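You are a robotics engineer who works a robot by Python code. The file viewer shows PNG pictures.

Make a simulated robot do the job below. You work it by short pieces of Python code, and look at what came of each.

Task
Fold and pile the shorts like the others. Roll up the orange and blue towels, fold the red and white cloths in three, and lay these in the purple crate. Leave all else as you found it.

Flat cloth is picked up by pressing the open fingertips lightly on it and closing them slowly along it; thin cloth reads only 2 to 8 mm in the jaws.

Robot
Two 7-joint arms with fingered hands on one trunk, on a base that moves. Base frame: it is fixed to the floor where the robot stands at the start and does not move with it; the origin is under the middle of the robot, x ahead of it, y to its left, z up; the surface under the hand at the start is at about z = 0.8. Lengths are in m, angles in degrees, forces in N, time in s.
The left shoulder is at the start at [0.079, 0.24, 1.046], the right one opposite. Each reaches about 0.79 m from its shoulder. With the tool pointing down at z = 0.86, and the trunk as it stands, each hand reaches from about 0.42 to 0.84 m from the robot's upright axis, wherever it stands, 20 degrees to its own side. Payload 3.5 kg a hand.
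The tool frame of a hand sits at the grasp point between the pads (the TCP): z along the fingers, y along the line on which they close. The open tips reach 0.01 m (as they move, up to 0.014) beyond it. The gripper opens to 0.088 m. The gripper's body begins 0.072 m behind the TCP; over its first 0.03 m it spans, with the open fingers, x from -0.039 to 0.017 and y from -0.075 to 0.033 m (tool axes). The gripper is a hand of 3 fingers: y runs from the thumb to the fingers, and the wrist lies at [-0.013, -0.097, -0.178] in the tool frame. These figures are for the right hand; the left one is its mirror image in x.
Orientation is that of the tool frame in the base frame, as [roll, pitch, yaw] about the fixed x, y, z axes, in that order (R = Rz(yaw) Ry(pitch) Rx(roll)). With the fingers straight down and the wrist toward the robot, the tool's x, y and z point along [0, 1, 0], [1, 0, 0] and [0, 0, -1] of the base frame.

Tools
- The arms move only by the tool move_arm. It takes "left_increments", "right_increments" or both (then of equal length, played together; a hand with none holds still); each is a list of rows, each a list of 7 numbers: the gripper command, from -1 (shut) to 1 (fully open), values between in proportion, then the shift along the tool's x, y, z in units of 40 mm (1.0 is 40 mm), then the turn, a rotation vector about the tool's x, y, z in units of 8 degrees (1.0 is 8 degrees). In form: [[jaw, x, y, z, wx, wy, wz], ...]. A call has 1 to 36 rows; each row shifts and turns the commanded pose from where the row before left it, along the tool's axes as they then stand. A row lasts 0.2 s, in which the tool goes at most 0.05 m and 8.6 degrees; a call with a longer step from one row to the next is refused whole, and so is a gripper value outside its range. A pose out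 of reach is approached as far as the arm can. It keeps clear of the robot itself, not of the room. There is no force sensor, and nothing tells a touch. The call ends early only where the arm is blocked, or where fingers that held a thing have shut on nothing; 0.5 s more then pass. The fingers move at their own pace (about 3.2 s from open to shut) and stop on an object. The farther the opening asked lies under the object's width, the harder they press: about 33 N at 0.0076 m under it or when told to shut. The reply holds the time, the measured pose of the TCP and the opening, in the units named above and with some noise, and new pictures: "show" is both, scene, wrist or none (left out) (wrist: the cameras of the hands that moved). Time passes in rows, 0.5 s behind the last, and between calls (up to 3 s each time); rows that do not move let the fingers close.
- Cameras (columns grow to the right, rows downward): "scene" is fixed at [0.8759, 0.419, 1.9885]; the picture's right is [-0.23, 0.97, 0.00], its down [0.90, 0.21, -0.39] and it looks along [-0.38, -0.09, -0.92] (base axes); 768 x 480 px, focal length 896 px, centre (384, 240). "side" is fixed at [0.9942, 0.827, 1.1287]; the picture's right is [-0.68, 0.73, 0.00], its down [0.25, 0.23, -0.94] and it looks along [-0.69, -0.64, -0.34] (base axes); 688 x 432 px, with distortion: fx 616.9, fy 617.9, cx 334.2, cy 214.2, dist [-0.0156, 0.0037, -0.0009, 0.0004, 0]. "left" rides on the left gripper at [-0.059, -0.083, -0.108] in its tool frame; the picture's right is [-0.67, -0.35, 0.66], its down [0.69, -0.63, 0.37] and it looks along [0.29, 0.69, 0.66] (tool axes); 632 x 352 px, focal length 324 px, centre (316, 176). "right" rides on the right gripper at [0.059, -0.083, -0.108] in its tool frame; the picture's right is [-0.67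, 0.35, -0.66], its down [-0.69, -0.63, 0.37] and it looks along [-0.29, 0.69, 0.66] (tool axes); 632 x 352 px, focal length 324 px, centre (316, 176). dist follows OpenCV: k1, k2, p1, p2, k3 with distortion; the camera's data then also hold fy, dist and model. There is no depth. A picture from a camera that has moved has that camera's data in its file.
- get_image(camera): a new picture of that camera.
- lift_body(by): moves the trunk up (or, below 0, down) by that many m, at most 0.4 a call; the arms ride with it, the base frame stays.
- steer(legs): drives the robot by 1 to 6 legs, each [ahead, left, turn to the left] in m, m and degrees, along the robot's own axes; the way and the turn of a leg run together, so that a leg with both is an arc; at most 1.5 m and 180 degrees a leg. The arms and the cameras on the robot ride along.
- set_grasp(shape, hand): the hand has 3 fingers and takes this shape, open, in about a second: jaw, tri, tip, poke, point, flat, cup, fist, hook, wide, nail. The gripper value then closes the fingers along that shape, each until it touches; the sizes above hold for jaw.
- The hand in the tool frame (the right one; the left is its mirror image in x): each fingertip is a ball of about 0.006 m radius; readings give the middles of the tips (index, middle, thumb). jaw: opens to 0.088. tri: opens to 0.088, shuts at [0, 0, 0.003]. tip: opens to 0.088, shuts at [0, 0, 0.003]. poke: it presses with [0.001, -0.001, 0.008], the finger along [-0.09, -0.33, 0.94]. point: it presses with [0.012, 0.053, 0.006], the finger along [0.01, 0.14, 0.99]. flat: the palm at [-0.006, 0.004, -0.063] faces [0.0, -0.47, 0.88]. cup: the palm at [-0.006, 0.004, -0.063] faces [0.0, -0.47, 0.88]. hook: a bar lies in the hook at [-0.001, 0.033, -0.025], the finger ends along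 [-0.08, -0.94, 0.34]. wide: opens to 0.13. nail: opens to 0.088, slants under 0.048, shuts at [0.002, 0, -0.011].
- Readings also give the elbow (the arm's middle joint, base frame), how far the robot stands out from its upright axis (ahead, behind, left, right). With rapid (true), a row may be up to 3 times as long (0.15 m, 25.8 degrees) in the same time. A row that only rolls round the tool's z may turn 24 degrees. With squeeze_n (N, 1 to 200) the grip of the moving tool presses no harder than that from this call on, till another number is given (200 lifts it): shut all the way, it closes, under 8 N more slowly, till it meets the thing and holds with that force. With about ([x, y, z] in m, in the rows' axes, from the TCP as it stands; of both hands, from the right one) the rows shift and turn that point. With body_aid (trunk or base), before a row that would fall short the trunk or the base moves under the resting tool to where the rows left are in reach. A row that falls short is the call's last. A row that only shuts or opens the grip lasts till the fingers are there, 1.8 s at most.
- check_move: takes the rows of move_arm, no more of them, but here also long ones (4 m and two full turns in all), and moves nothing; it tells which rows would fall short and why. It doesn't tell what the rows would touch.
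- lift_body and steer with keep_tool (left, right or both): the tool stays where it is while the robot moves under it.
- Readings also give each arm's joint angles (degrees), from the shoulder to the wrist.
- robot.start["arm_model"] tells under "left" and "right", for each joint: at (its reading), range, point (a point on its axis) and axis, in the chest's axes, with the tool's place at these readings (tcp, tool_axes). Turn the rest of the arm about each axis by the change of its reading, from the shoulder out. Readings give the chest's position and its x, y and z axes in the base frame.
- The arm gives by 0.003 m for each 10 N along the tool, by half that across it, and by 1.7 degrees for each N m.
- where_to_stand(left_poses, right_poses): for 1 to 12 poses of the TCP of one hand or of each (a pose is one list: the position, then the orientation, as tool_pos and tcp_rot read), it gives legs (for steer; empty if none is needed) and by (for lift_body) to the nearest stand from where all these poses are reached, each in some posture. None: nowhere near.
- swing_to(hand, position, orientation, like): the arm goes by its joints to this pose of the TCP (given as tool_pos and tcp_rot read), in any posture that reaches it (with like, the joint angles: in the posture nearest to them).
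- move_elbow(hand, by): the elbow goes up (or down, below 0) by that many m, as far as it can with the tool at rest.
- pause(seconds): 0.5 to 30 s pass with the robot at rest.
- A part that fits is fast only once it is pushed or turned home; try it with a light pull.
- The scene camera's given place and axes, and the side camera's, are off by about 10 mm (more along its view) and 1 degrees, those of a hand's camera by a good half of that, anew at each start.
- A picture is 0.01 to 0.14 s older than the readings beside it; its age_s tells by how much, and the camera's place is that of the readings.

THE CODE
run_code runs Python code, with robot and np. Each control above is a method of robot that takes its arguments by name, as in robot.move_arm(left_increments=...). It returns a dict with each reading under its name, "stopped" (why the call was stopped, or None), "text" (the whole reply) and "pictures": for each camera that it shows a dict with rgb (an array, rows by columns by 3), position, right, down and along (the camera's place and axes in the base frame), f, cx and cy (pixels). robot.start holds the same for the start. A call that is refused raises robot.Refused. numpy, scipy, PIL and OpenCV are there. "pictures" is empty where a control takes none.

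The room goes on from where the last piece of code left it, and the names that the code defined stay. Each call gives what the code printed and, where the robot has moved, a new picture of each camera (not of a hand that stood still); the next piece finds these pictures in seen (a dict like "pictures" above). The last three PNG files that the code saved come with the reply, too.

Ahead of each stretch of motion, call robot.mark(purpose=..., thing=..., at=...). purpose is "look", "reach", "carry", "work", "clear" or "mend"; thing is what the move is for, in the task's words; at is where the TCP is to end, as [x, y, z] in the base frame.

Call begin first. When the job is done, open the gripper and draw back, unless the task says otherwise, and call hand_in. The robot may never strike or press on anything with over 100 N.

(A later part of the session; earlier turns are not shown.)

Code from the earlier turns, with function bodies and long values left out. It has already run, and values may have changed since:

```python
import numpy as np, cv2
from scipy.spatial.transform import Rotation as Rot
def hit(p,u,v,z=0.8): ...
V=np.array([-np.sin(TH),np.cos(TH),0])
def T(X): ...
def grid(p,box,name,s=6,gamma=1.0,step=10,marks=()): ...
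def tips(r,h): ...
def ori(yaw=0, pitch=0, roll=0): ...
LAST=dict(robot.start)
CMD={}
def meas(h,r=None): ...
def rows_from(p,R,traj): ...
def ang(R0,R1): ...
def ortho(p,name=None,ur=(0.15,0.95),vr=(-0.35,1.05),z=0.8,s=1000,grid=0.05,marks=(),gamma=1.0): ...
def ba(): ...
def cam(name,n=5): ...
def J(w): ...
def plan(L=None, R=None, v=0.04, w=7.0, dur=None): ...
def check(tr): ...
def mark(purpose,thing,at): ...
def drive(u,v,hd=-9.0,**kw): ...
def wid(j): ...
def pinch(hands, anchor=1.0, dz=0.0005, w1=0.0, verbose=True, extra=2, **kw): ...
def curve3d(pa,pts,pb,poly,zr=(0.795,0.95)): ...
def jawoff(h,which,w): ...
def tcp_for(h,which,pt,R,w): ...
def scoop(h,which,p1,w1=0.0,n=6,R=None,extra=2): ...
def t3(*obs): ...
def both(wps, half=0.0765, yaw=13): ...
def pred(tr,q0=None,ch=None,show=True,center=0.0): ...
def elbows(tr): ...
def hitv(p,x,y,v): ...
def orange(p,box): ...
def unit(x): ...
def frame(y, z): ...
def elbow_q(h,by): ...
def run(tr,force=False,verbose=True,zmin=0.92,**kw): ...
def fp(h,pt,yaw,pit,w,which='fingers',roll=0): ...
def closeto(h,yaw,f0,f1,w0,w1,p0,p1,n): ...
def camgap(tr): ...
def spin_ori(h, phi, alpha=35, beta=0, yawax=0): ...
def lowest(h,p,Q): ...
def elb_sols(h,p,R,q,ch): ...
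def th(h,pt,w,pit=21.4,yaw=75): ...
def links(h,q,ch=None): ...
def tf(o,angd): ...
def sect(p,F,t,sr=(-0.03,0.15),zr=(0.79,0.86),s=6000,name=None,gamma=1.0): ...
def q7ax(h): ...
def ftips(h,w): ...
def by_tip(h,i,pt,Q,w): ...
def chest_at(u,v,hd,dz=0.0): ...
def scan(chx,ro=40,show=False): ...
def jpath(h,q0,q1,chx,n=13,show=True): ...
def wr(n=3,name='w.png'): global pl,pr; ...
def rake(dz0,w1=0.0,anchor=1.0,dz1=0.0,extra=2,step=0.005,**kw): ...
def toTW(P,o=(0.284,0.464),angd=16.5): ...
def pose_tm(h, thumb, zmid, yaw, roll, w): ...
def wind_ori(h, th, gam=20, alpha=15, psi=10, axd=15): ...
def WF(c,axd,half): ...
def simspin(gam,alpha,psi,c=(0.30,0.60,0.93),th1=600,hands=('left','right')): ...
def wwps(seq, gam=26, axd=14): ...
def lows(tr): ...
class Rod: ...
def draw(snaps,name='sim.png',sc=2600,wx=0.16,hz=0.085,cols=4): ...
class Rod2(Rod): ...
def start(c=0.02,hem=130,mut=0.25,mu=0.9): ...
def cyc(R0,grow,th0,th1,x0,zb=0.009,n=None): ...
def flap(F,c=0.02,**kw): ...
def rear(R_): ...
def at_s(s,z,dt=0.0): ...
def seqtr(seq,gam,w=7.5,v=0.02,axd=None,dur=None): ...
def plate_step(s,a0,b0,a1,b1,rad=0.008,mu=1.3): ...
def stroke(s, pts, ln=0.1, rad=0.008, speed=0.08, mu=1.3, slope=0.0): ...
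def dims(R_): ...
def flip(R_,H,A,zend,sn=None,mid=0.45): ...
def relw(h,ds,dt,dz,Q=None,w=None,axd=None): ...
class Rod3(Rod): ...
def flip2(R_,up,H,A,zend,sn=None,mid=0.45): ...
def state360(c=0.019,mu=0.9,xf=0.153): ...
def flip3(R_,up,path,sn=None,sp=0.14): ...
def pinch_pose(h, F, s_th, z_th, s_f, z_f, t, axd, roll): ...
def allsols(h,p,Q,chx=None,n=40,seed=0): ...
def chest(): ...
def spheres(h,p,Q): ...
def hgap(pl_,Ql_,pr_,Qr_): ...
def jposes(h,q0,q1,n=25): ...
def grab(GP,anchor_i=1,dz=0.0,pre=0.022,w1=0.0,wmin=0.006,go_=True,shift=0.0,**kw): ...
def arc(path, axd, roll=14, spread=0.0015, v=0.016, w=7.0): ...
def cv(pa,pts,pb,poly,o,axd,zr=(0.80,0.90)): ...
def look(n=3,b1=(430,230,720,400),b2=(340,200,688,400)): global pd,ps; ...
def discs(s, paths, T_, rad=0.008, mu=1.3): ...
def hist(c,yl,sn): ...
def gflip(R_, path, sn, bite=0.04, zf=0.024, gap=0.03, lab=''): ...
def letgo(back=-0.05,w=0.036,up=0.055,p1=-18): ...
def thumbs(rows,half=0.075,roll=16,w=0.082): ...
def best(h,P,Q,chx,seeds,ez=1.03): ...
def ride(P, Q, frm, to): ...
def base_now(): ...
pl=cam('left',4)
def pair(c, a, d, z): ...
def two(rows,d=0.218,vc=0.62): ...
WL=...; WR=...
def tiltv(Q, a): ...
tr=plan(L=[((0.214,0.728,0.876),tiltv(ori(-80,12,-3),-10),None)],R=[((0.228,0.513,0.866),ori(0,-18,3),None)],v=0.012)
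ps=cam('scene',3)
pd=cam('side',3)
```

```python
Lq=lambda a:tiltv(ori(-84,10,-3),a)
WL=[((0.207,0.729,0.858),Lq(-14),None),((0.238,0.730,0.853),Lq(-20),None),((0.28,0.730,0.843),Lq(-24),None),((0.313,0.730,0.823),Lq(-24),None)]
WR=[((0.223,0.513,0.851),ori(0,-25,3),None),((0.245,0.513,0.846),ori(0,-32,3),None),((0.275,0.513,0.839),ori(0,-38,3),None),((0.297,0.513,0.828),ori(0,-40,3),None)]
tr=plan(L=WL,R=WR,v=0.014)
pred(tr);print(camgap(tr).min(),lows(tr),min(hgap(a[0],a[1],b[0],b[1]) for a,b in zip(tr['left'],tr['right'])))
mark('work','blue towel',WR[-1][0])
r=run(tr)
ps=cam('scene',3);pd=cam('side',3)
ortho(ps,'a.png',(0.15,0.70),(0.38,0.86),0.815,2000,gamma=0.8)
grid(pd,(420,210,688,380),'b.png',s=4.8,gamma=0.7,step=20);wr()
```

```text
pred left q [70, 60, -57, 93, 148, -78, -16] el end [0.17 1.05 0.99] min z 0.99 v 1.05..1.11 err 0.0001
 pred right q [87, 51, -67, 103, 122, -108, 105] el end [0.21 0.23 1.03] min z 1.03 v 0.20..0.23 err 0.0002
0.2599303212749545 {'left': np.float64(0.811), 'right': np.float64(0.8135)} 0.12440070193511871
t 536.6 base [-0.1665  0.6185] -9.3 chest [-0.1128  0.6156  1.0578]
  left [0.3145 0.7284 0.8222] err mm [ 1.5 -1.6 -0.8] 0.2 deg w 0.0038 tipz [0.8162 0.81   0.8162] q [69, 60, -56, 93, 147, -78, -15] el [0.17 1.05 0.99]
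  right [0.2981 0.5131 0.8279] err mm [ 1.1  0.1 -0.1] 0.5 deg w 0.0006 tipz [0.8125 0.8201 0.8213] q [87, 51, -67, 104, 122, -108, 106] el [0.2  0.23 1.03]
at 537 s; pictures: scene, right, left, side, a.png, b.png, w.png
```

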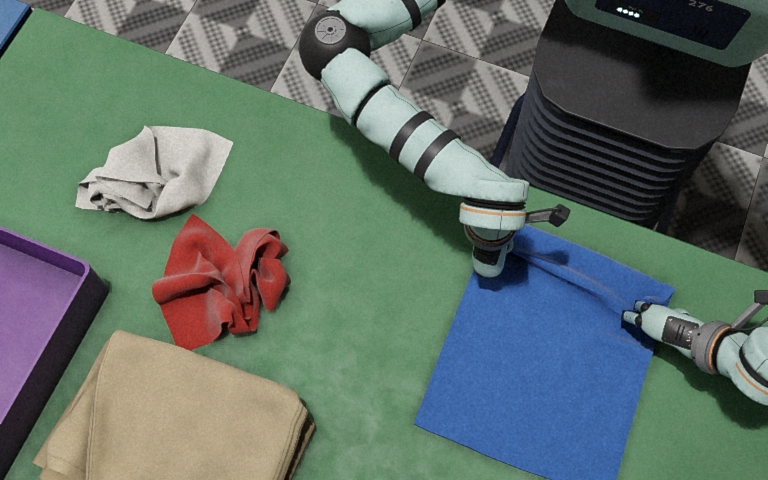

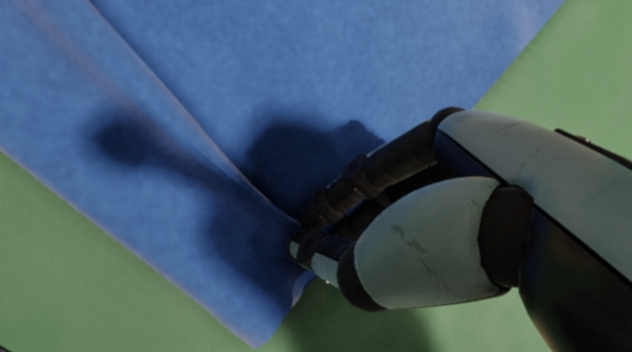

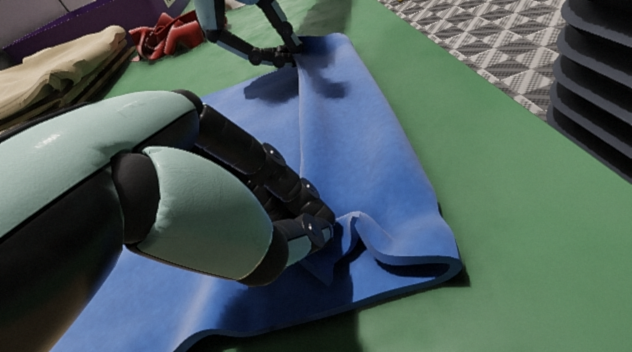

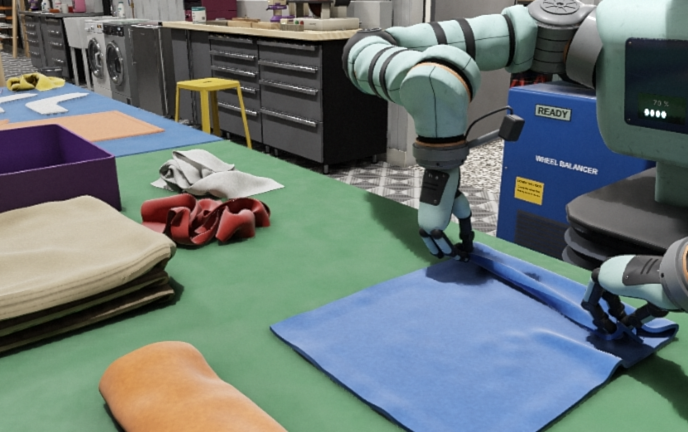

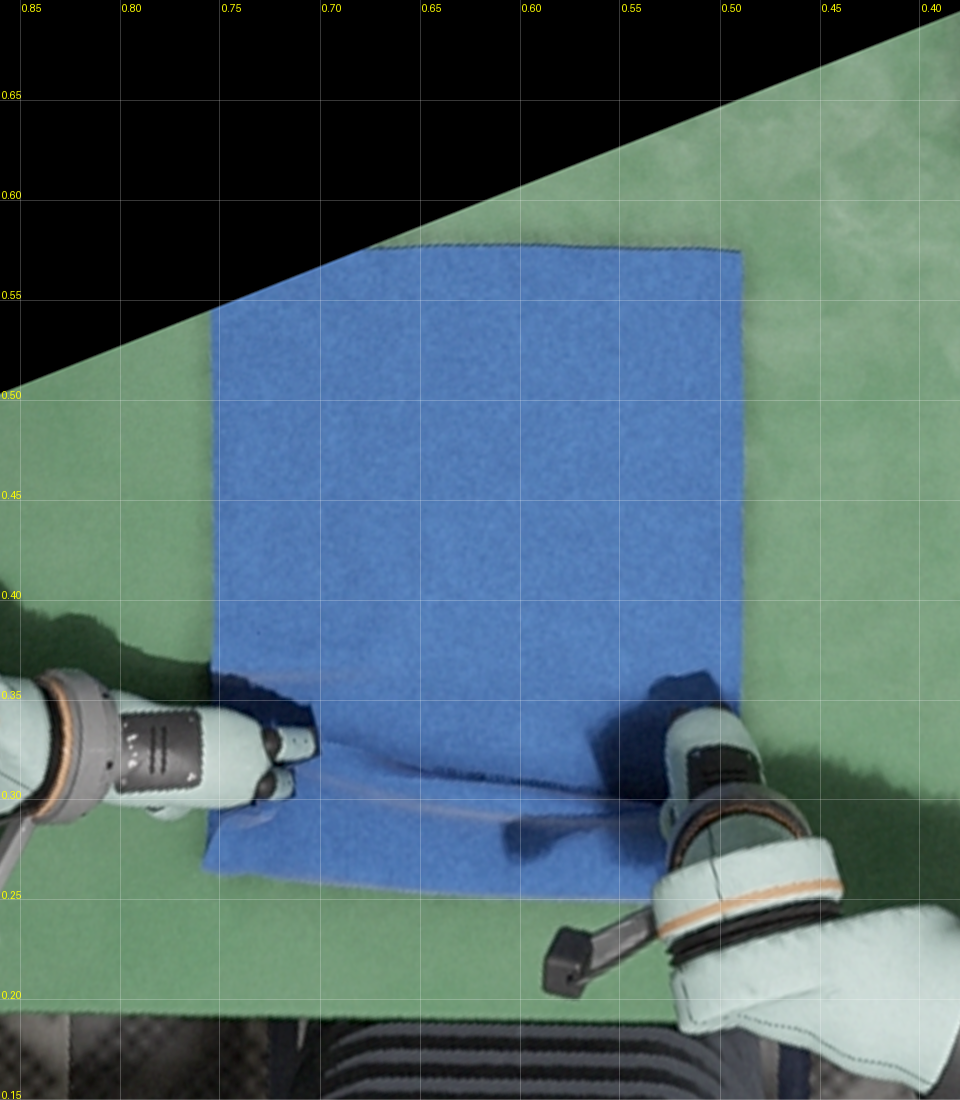

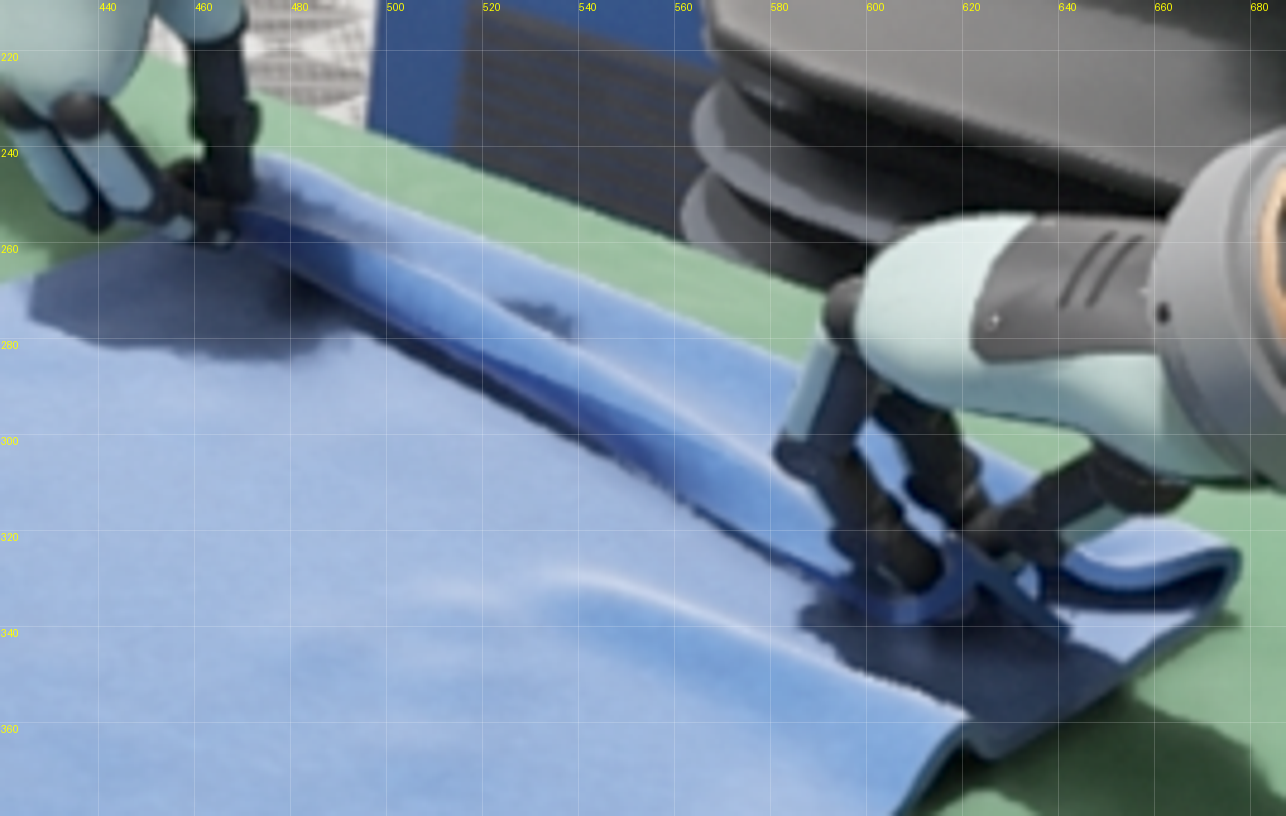

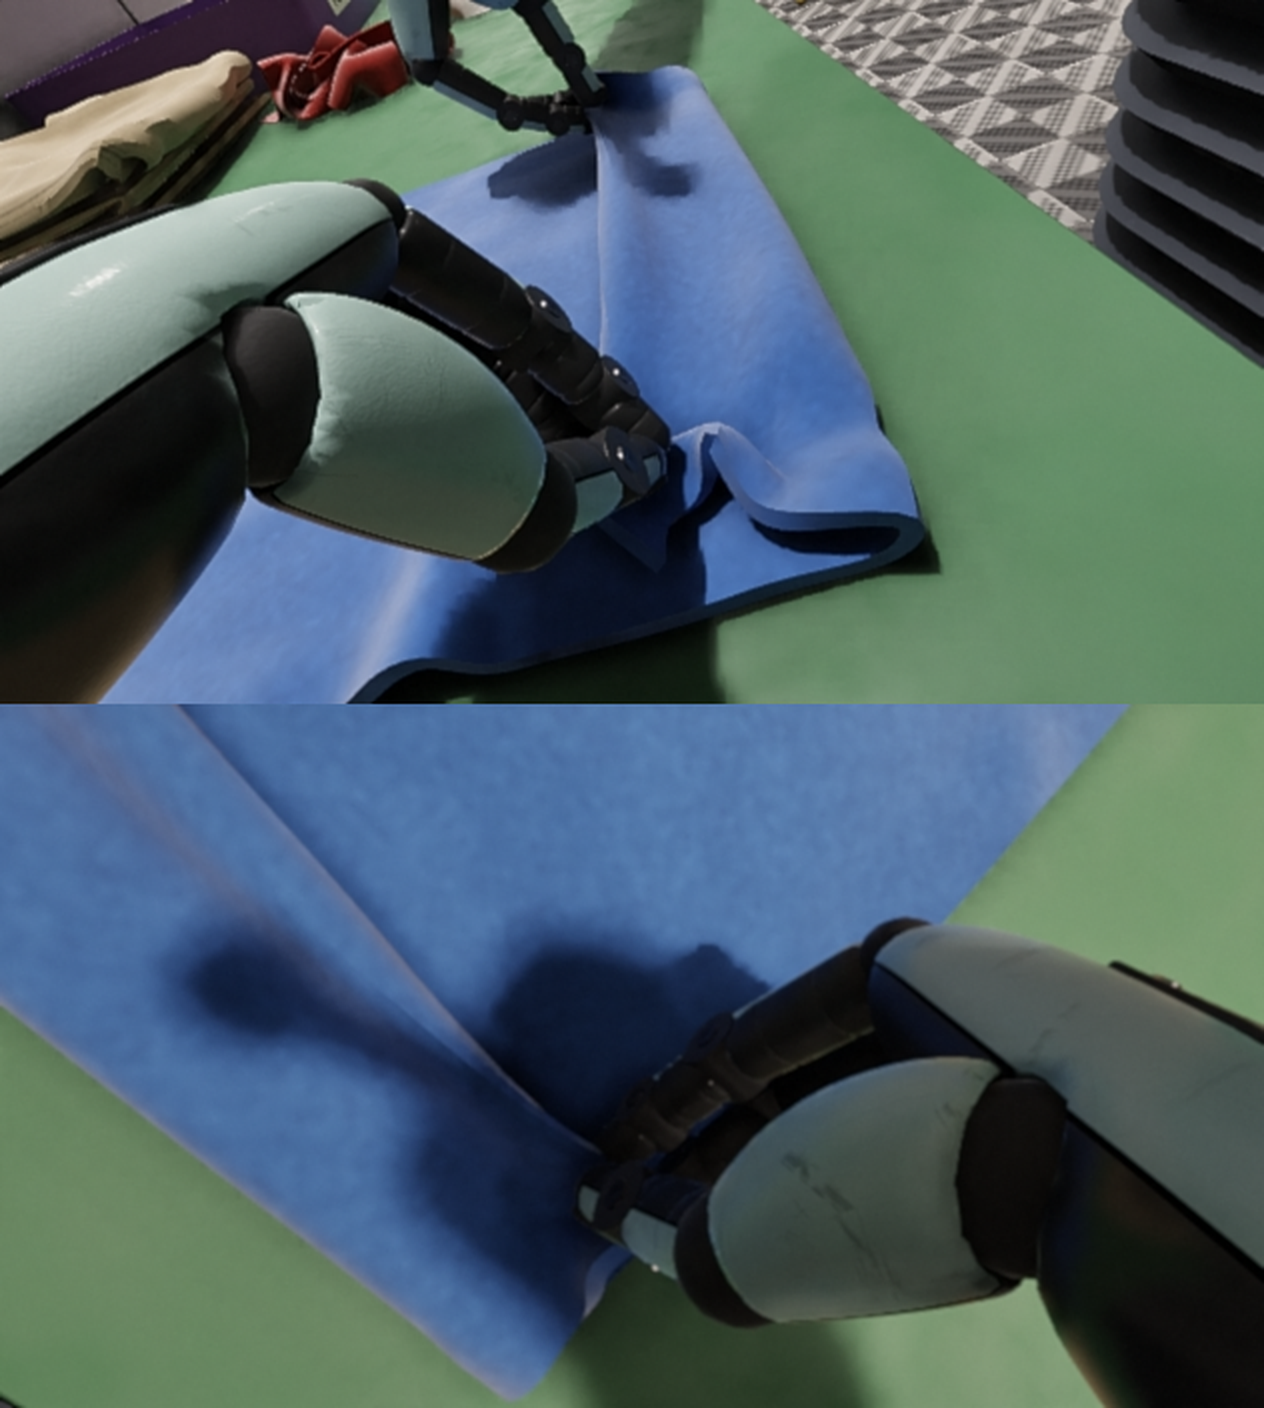

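```python
p0=T(CMD['left'][0])
WL=[((p0[0],p0[1],p0[2]+0.003),None,J(0.028)),((p0[0]-0.002,p0[1],0.85),tiltv(ori(-78,8,-3),-15),J(0.034)),((0.305,0.722,0.865),ori(-35,3,-5),J(0.045)),((0.305,0.717,0.852),ori(0,0,-5),J(0.045))]
tr=plan(L=WL,v=0.02,dur=[4,2,3,3],w=7)
pred(tr);print(len(tr['left']),camgap(tr).min(),lows(tr),min(hgap(a[0],a[1],*CMD['right']) for a in tr['left']))
mark('reach','blue towel',WL[-1][0])
r=run(tr)
ps=cam('scene',3);pd=cam('side',3)
ortho(ps,'a.png',(0.2,0.42),(0.44,0.80),0.812,3400,gamma=0.7,grid=0.02)
grid(pd,(420,210,688,380),'b.png',s=4.8,gamma=0.7,step=20);wr()
```

```text
pred left q [87, 63, -72, 135, 78, -101, 129] el end [0.19 1.03 1.05] min z 0.99 v 1.03..1.09 err 0.0001
19 0.1305270069075927 {'left': np.float64(0.8112)} 0.0745270069075927
t 541.4 base [-0.1665  0.6185] -9.3 chest [-0.113   0.6155  1.0585]
  left [0.3069 0.7161 0.8514] err mm [ 1.9 -0.9 -0.6] 0.2 deg w 0.0442 tipz [0.8429 0.8425 0.8436] q [86, 62, -72, 135, 78, -102, 129] el [0.19 1.03 1.05]
at 541 s; pictures: scene, left, side, a.png, b.png, w.png
```

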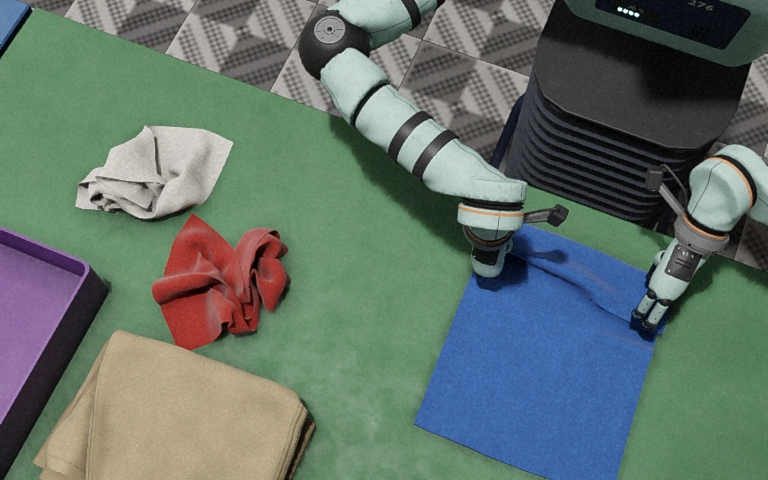

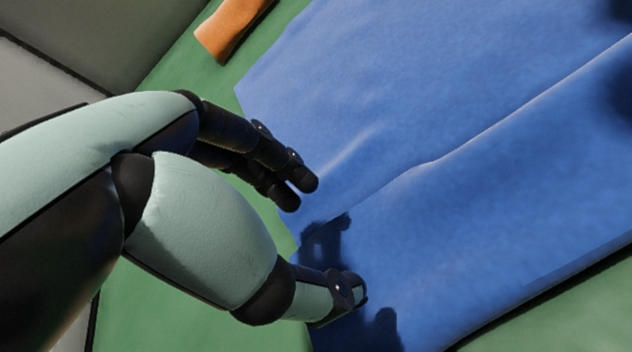

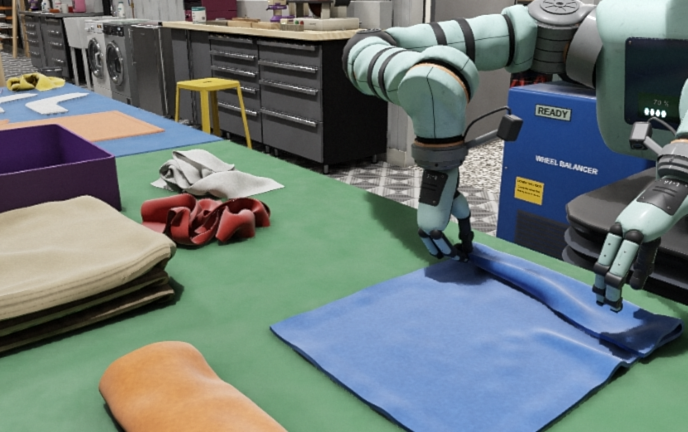

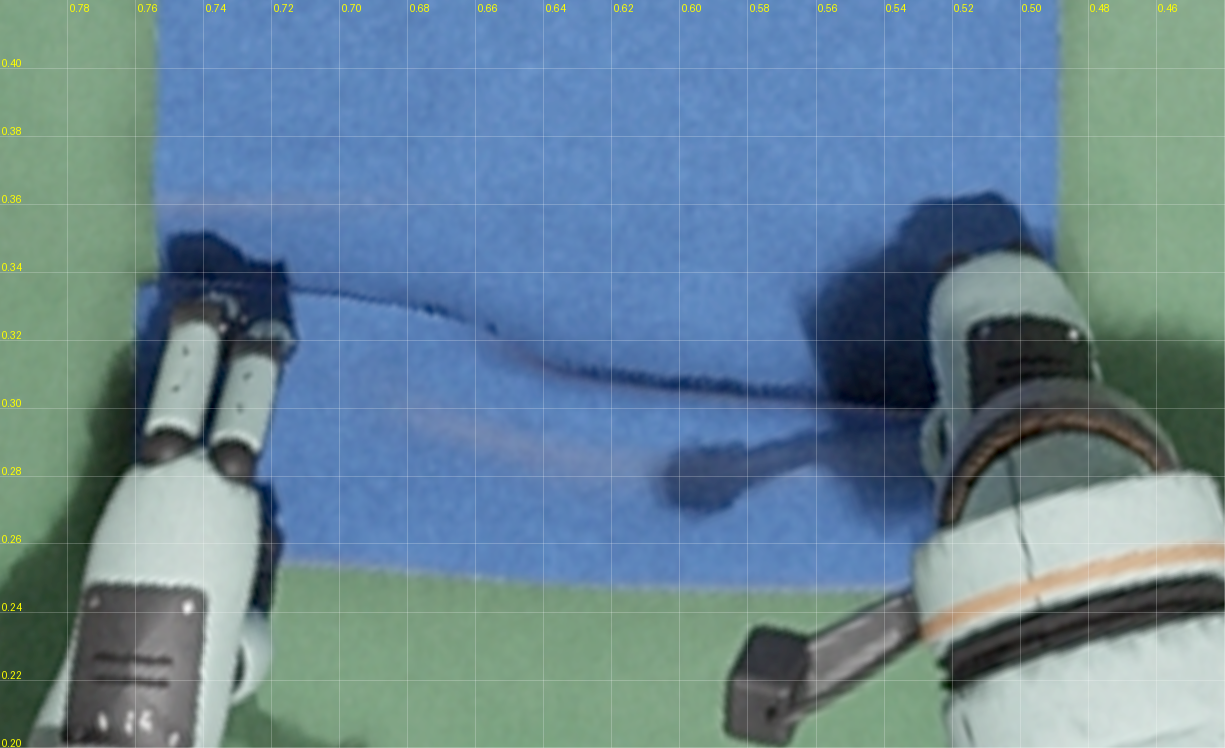

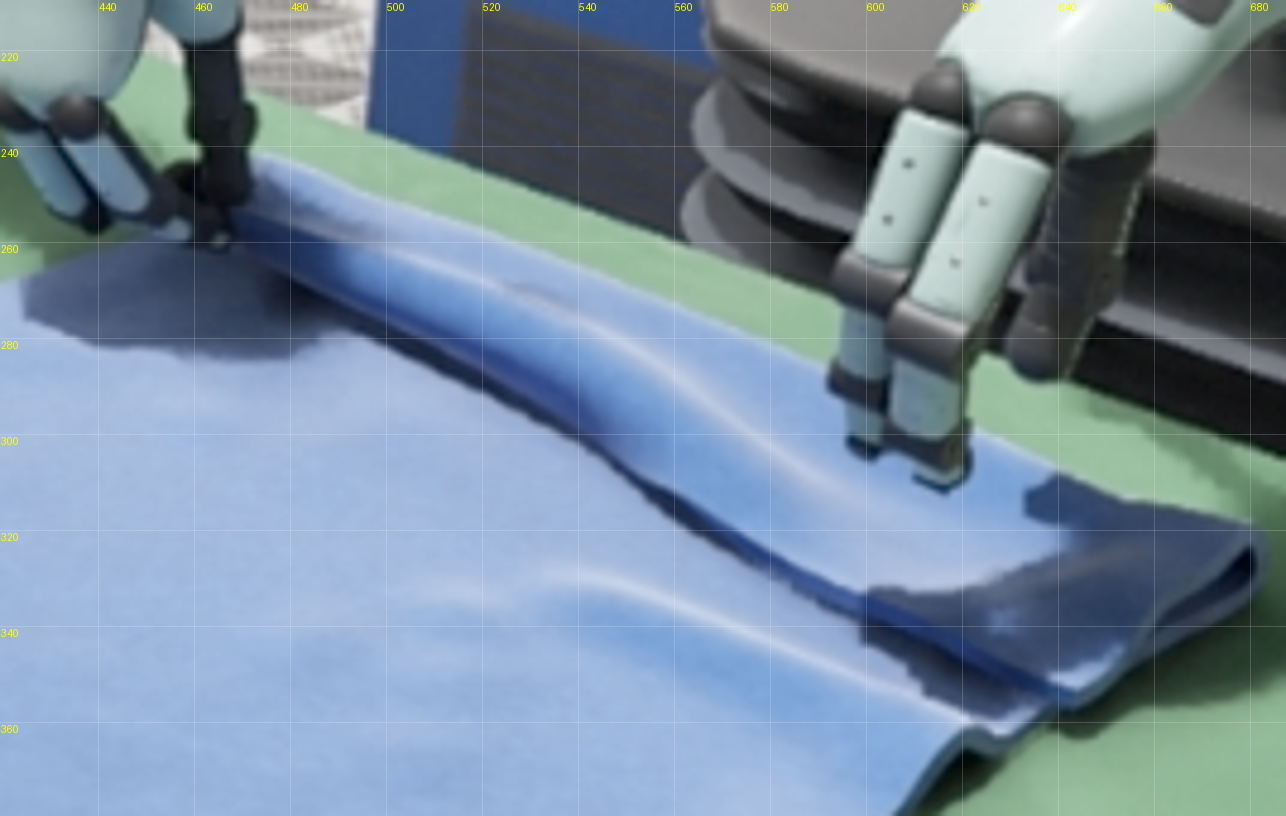

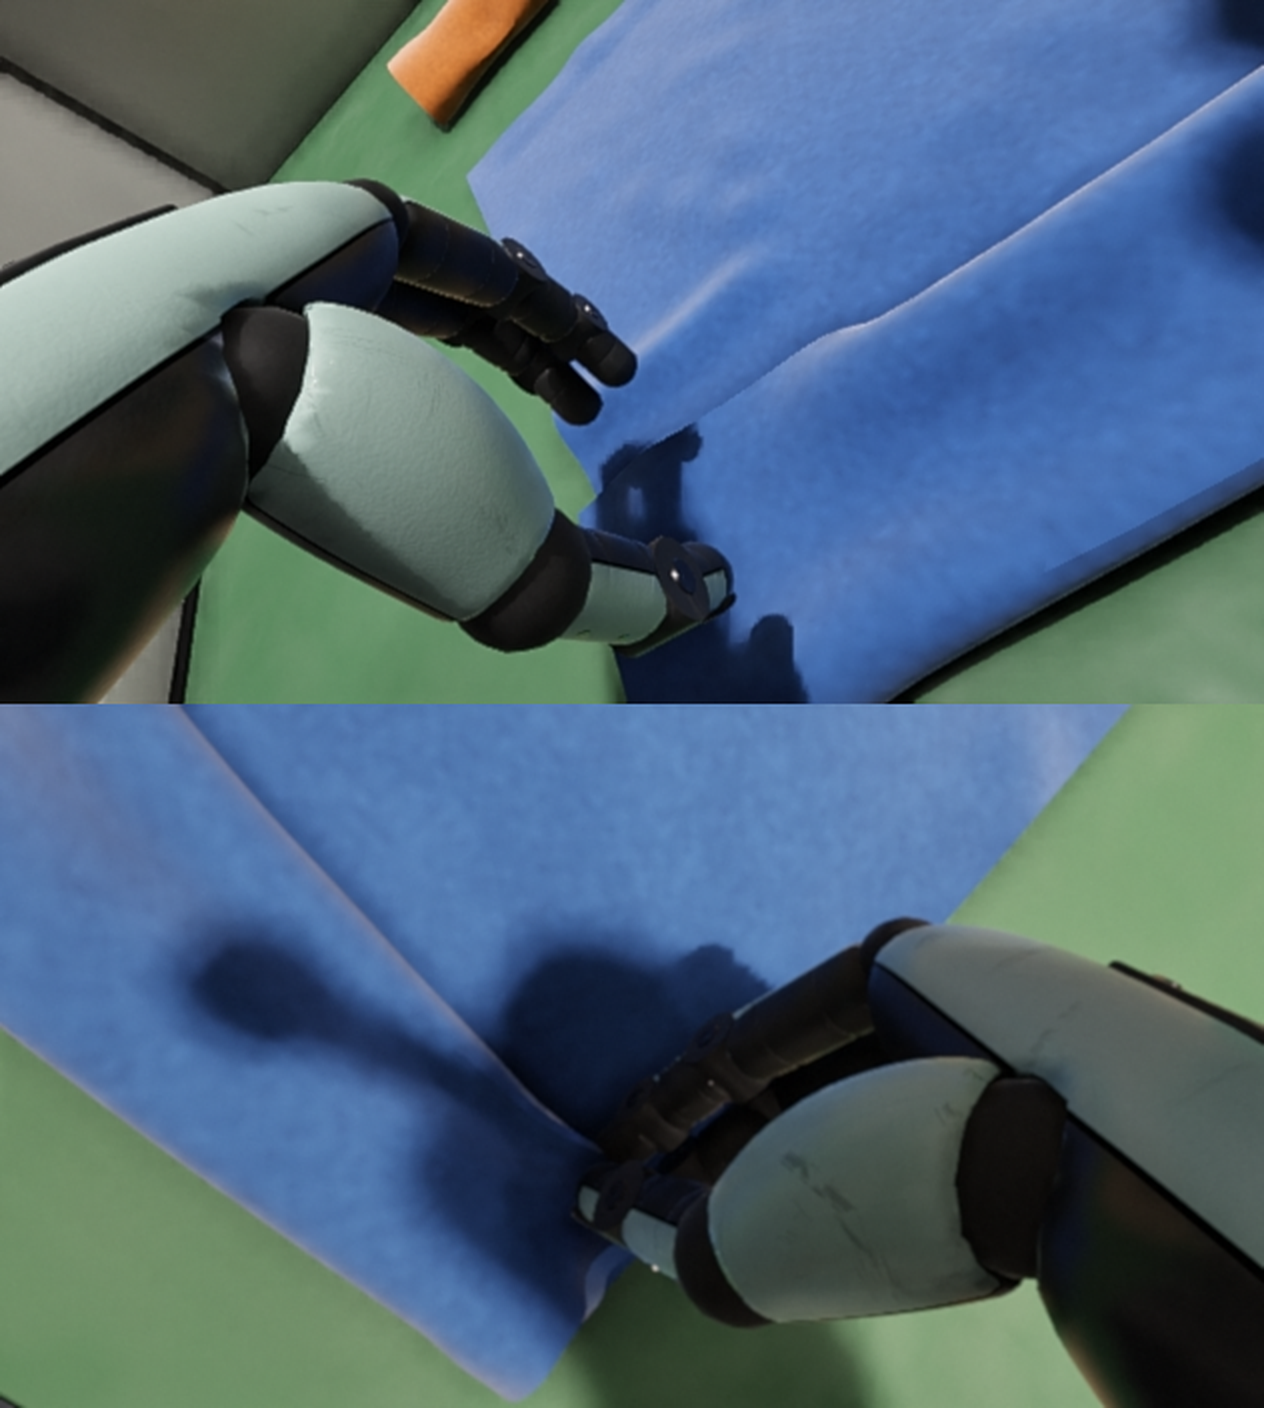

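```python
ortho(pl,'a.png',(0.22,0.40),(0.60,0.80),0.810,5000,gamma=0.7,grid=0.01)
print(T(hit(pl,350,207,0.810)) if False else '')
```

```text
at 541 s; pictures: a.png
```

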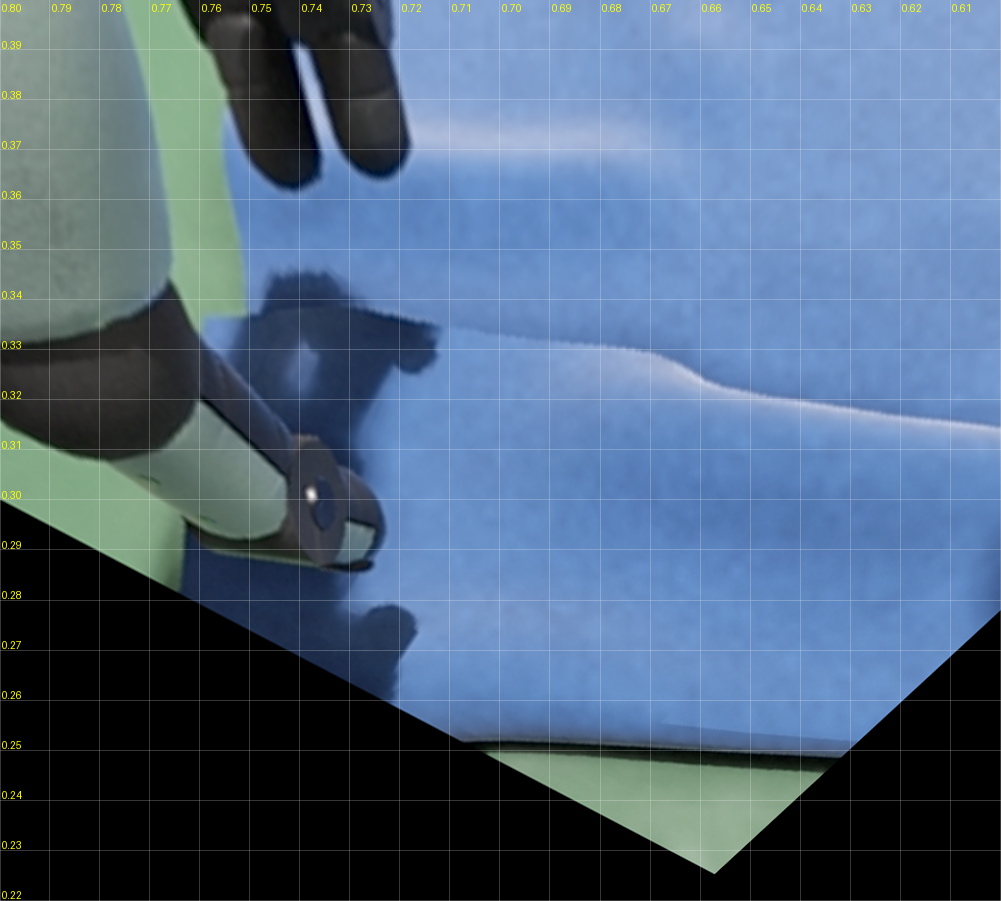

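```python
F=tf((0,0),0)
GP={'left':pinch_pose('left',F,0.277,0.8138,0.346,0.8127,0.728,0,3)}
mark('work','blue towel',(0.283,0.728,0.815))
r=grab(GP,anchor_i=2,dz=0.0,pre=0.016,squeeze_n=22)
ps=cam('scene',3);pd=cam('side',3)
ortho(ps,'a.png',(0.2,0.42),(0.44,0.80),0.812,3400,gamma=0.7,grid=0.02)
grid(pd,(420,210,688,380),'b.png',s=4.8,gamma=0.7,step=20);wr()
```

```text
pred left q [81, 62, -75, 138, 71, -104, 132] el end [0.19 1.04 1.03] min z 1.03 v 1.03..1.04 err 0.0001
{'left': np.float64(0.8064)} 0.133
t 545.8 base [-0.1665  0.6185] -9.3 chest [-0.1132  0.6154  1.0585]
  left [0.2871 0.7269 0.8154] err mm [ 1.1 -1.2 -0.4] 0.3 deg w 0.0083 tipz [0.8064 0.8069 0.8091] q [81, 61, -75, 138, 72, -104, 133] el [0.19 1.04 1.03]
at 546 s; pictures: scene, left, side, a.png, b.png, w.png
```

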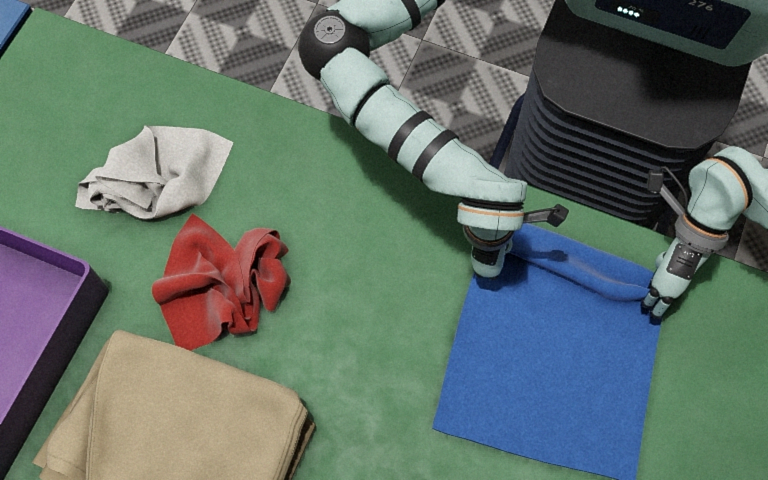

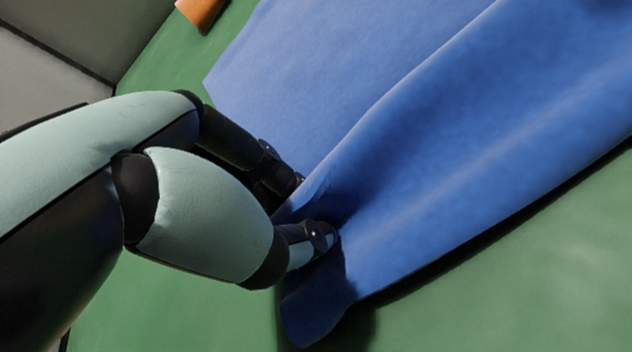

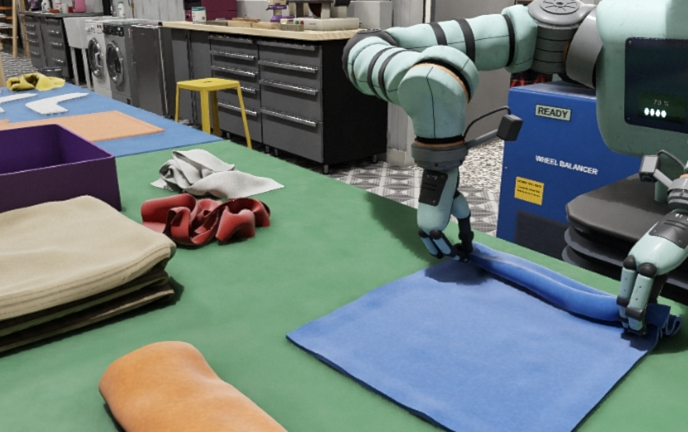

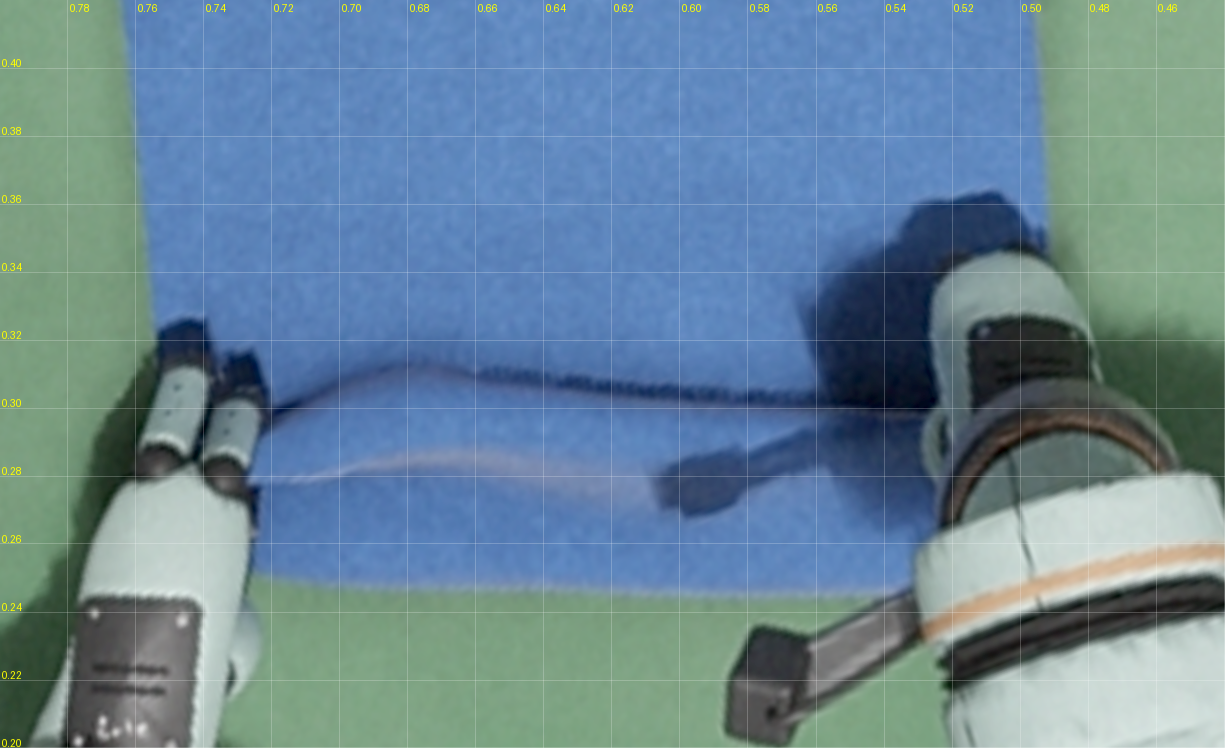

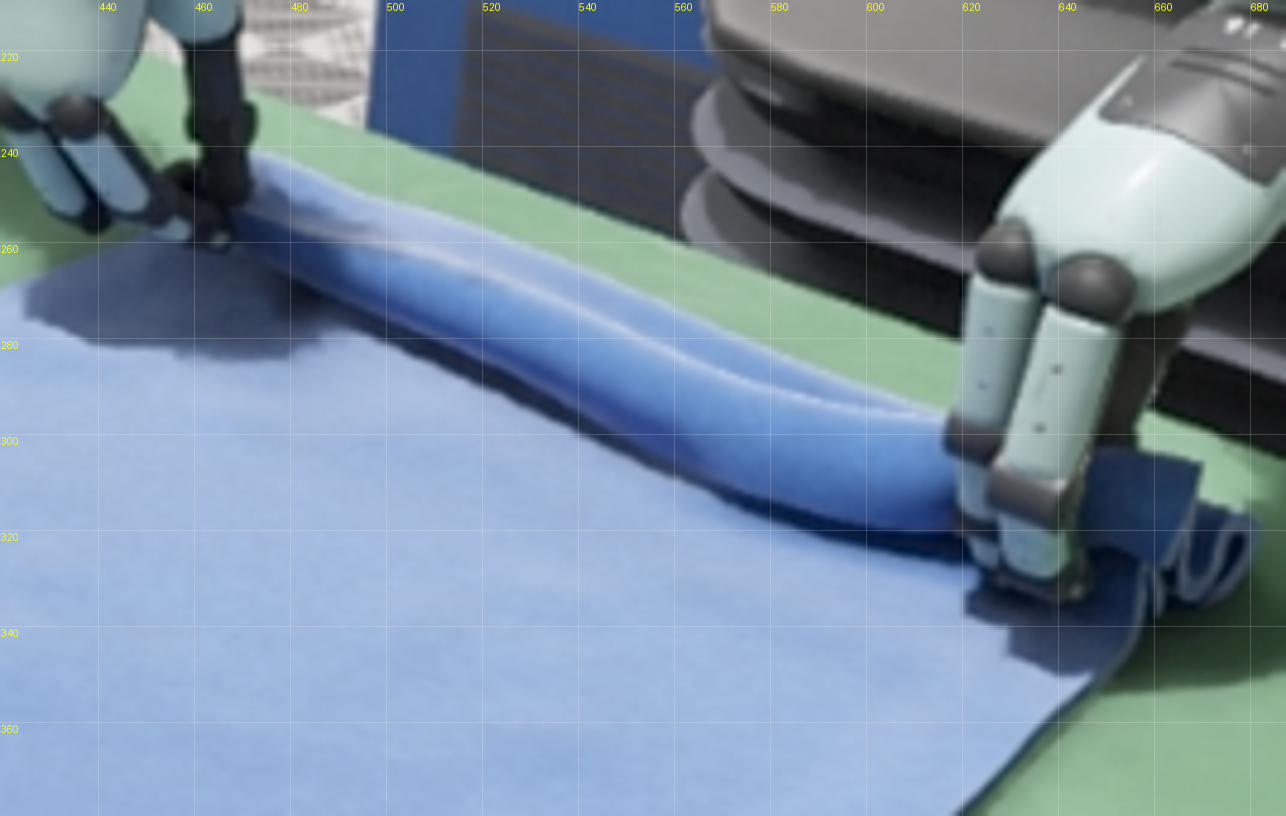

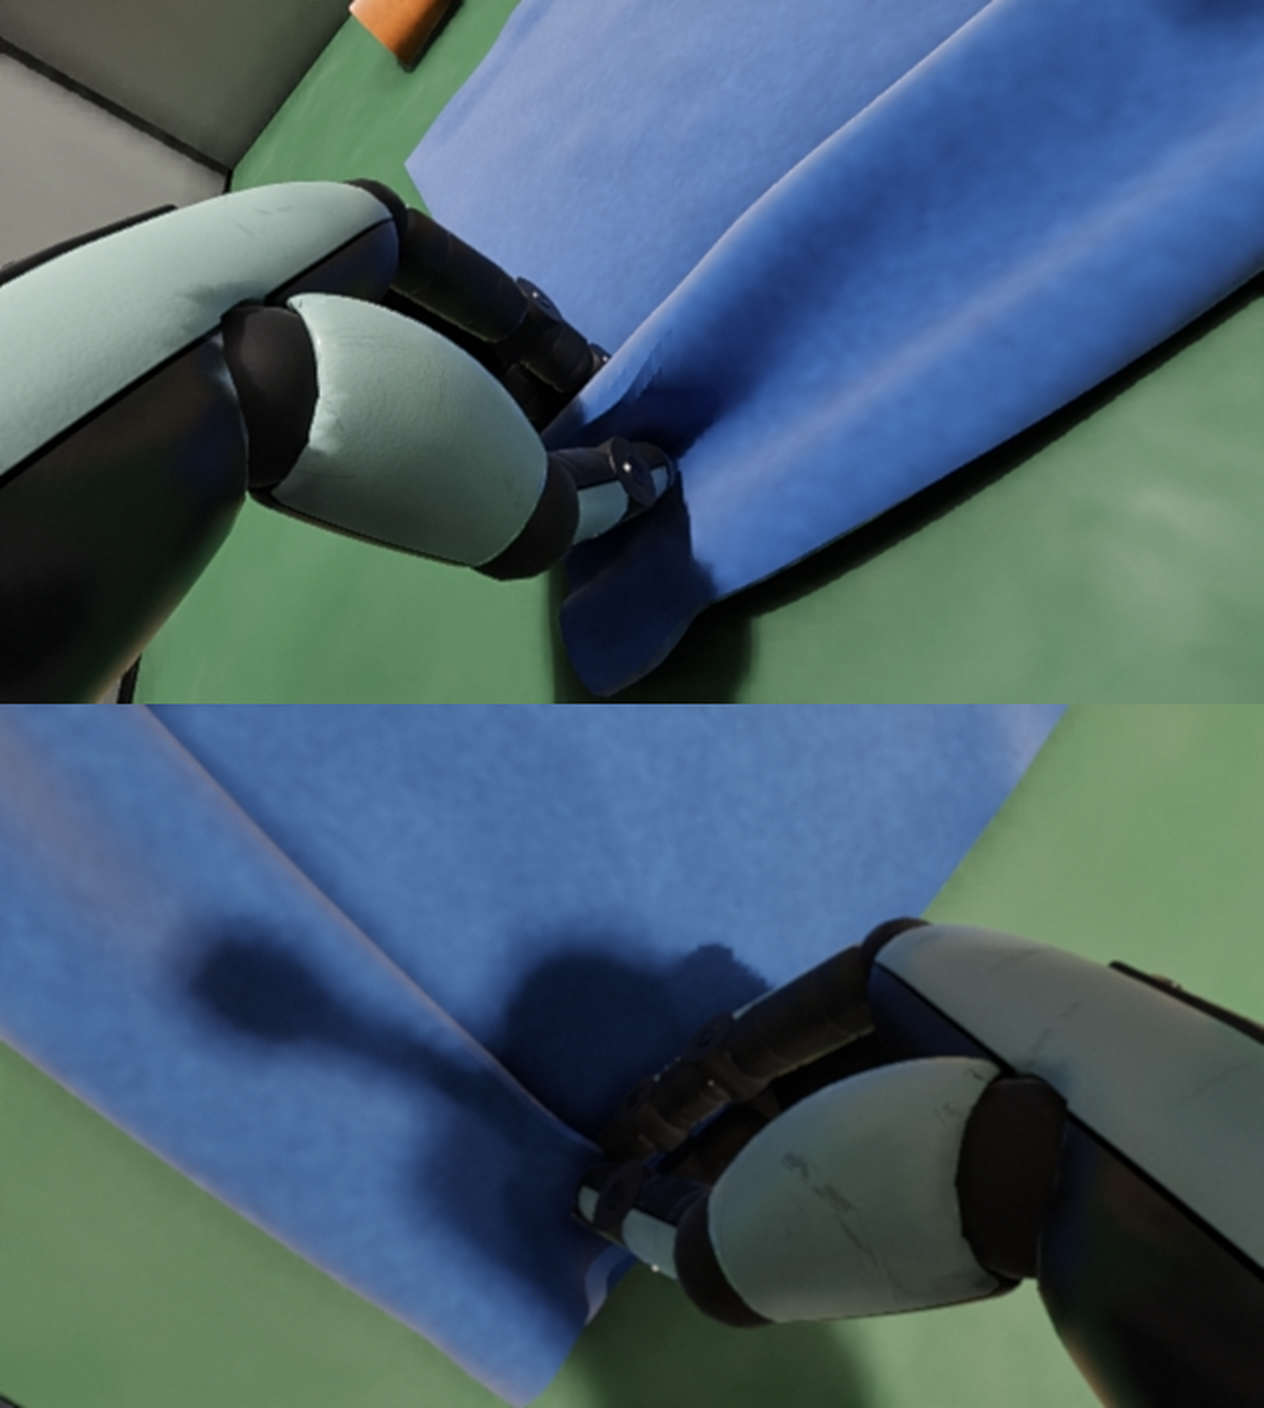

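```python
pd=cam('side',8)
grid(pd,(610,285,688,365),'b.png',s=14,gamma=0.55,step=10)
p,Q=meas('left');print(((tips(LAST,'left')-p)@Q).round(4),[T(x) for x in tips(LAST,'left')])
```

```text
[[-0.003   0.0108  0.0032]
 [ 0.0087  0.0098  0.0021]
 [-0.0006 -0.003   0.0003]] [array([0.2979, 0.7237, 0.8124]), array([0.2969, 0.7355, 0.8129]), array([0.2841, 0.7263, 0.8151])]
at 546 s; pictures: b.png
```

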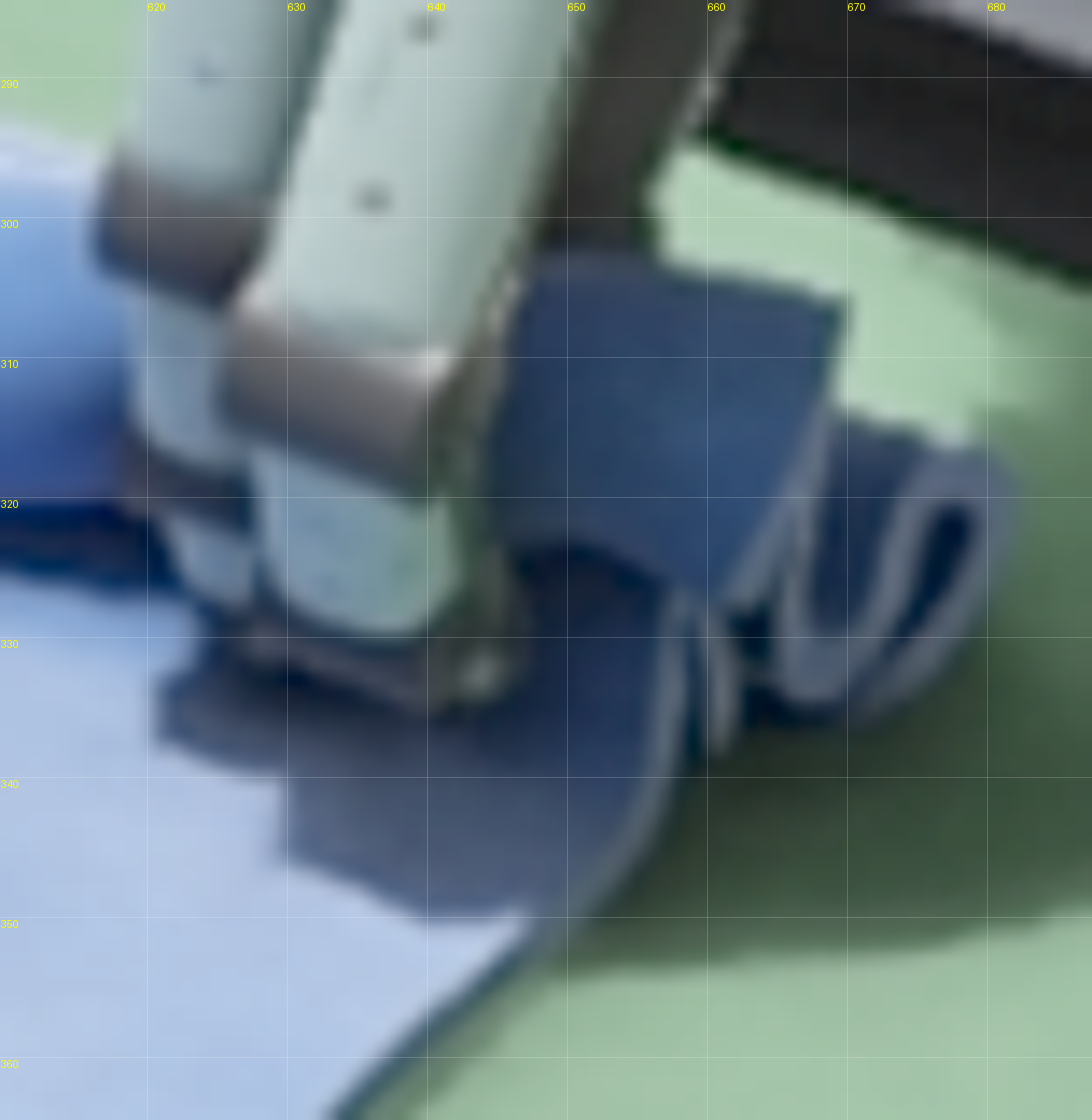

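```python
h='left';th0=(0.2775,0.728,0.8140)
x=[]
def tp(w,zf,zt=0.8140):
    p,Q=pose_tm(h,(th0[0],th0[1],zt),zf,0,-3,w);return p,Q
for w in np.arange(0.012,0.0421,0.005):
    p,Q=tp(w,0.8112 if w>0.014 else 0.812);x.append((p,Q,J(w)))
x+=[x[-1]]*2
tr={h:x};pred(tr);print(lows(tr),np.abs(np.array(rows_from(*CMD[h],x))[:,1:]).max(0).round(2))
mark('mend','blue towel',T(x[-1][0]))
r=run(tr,force=True)
ps=cam('scene',3);pd=cam('side',6)
ortho(ps,'a.png',(0.2,0.62),(0.44,0.80),0.808,2400,gamma=0.7,grid=0.02)
grid(pd,(590,280,688,380),'b.png',s=11,gamma=0.55,step=10)
```

```text
pred left q [81, 62, -74, 133, 73, -100, 127] el end [0.19 1.03 1.03] min z 1.03 v 1.03..1.03 err 0.0003
{'left': np.float64(0.8056)} [0.   0.09 0.01 0.2  0.   0.01]
t 548.2 base [-0.1665  0.6185] -9.3 chest [-0.1132  0.6155  1.0585]
  left [0.3058 0.7273 0.8147] err mm [ 1.3 -0.8 -0.6] 0.2 deg w 0.0269 tipz [0.8082 0.8066 0.8097] q [82, 61, -74, 133, 73, -101, 127] el [0.19 1.03 1.03]
at 549 s; pictures: scene, left, side, a.png, b.png
```

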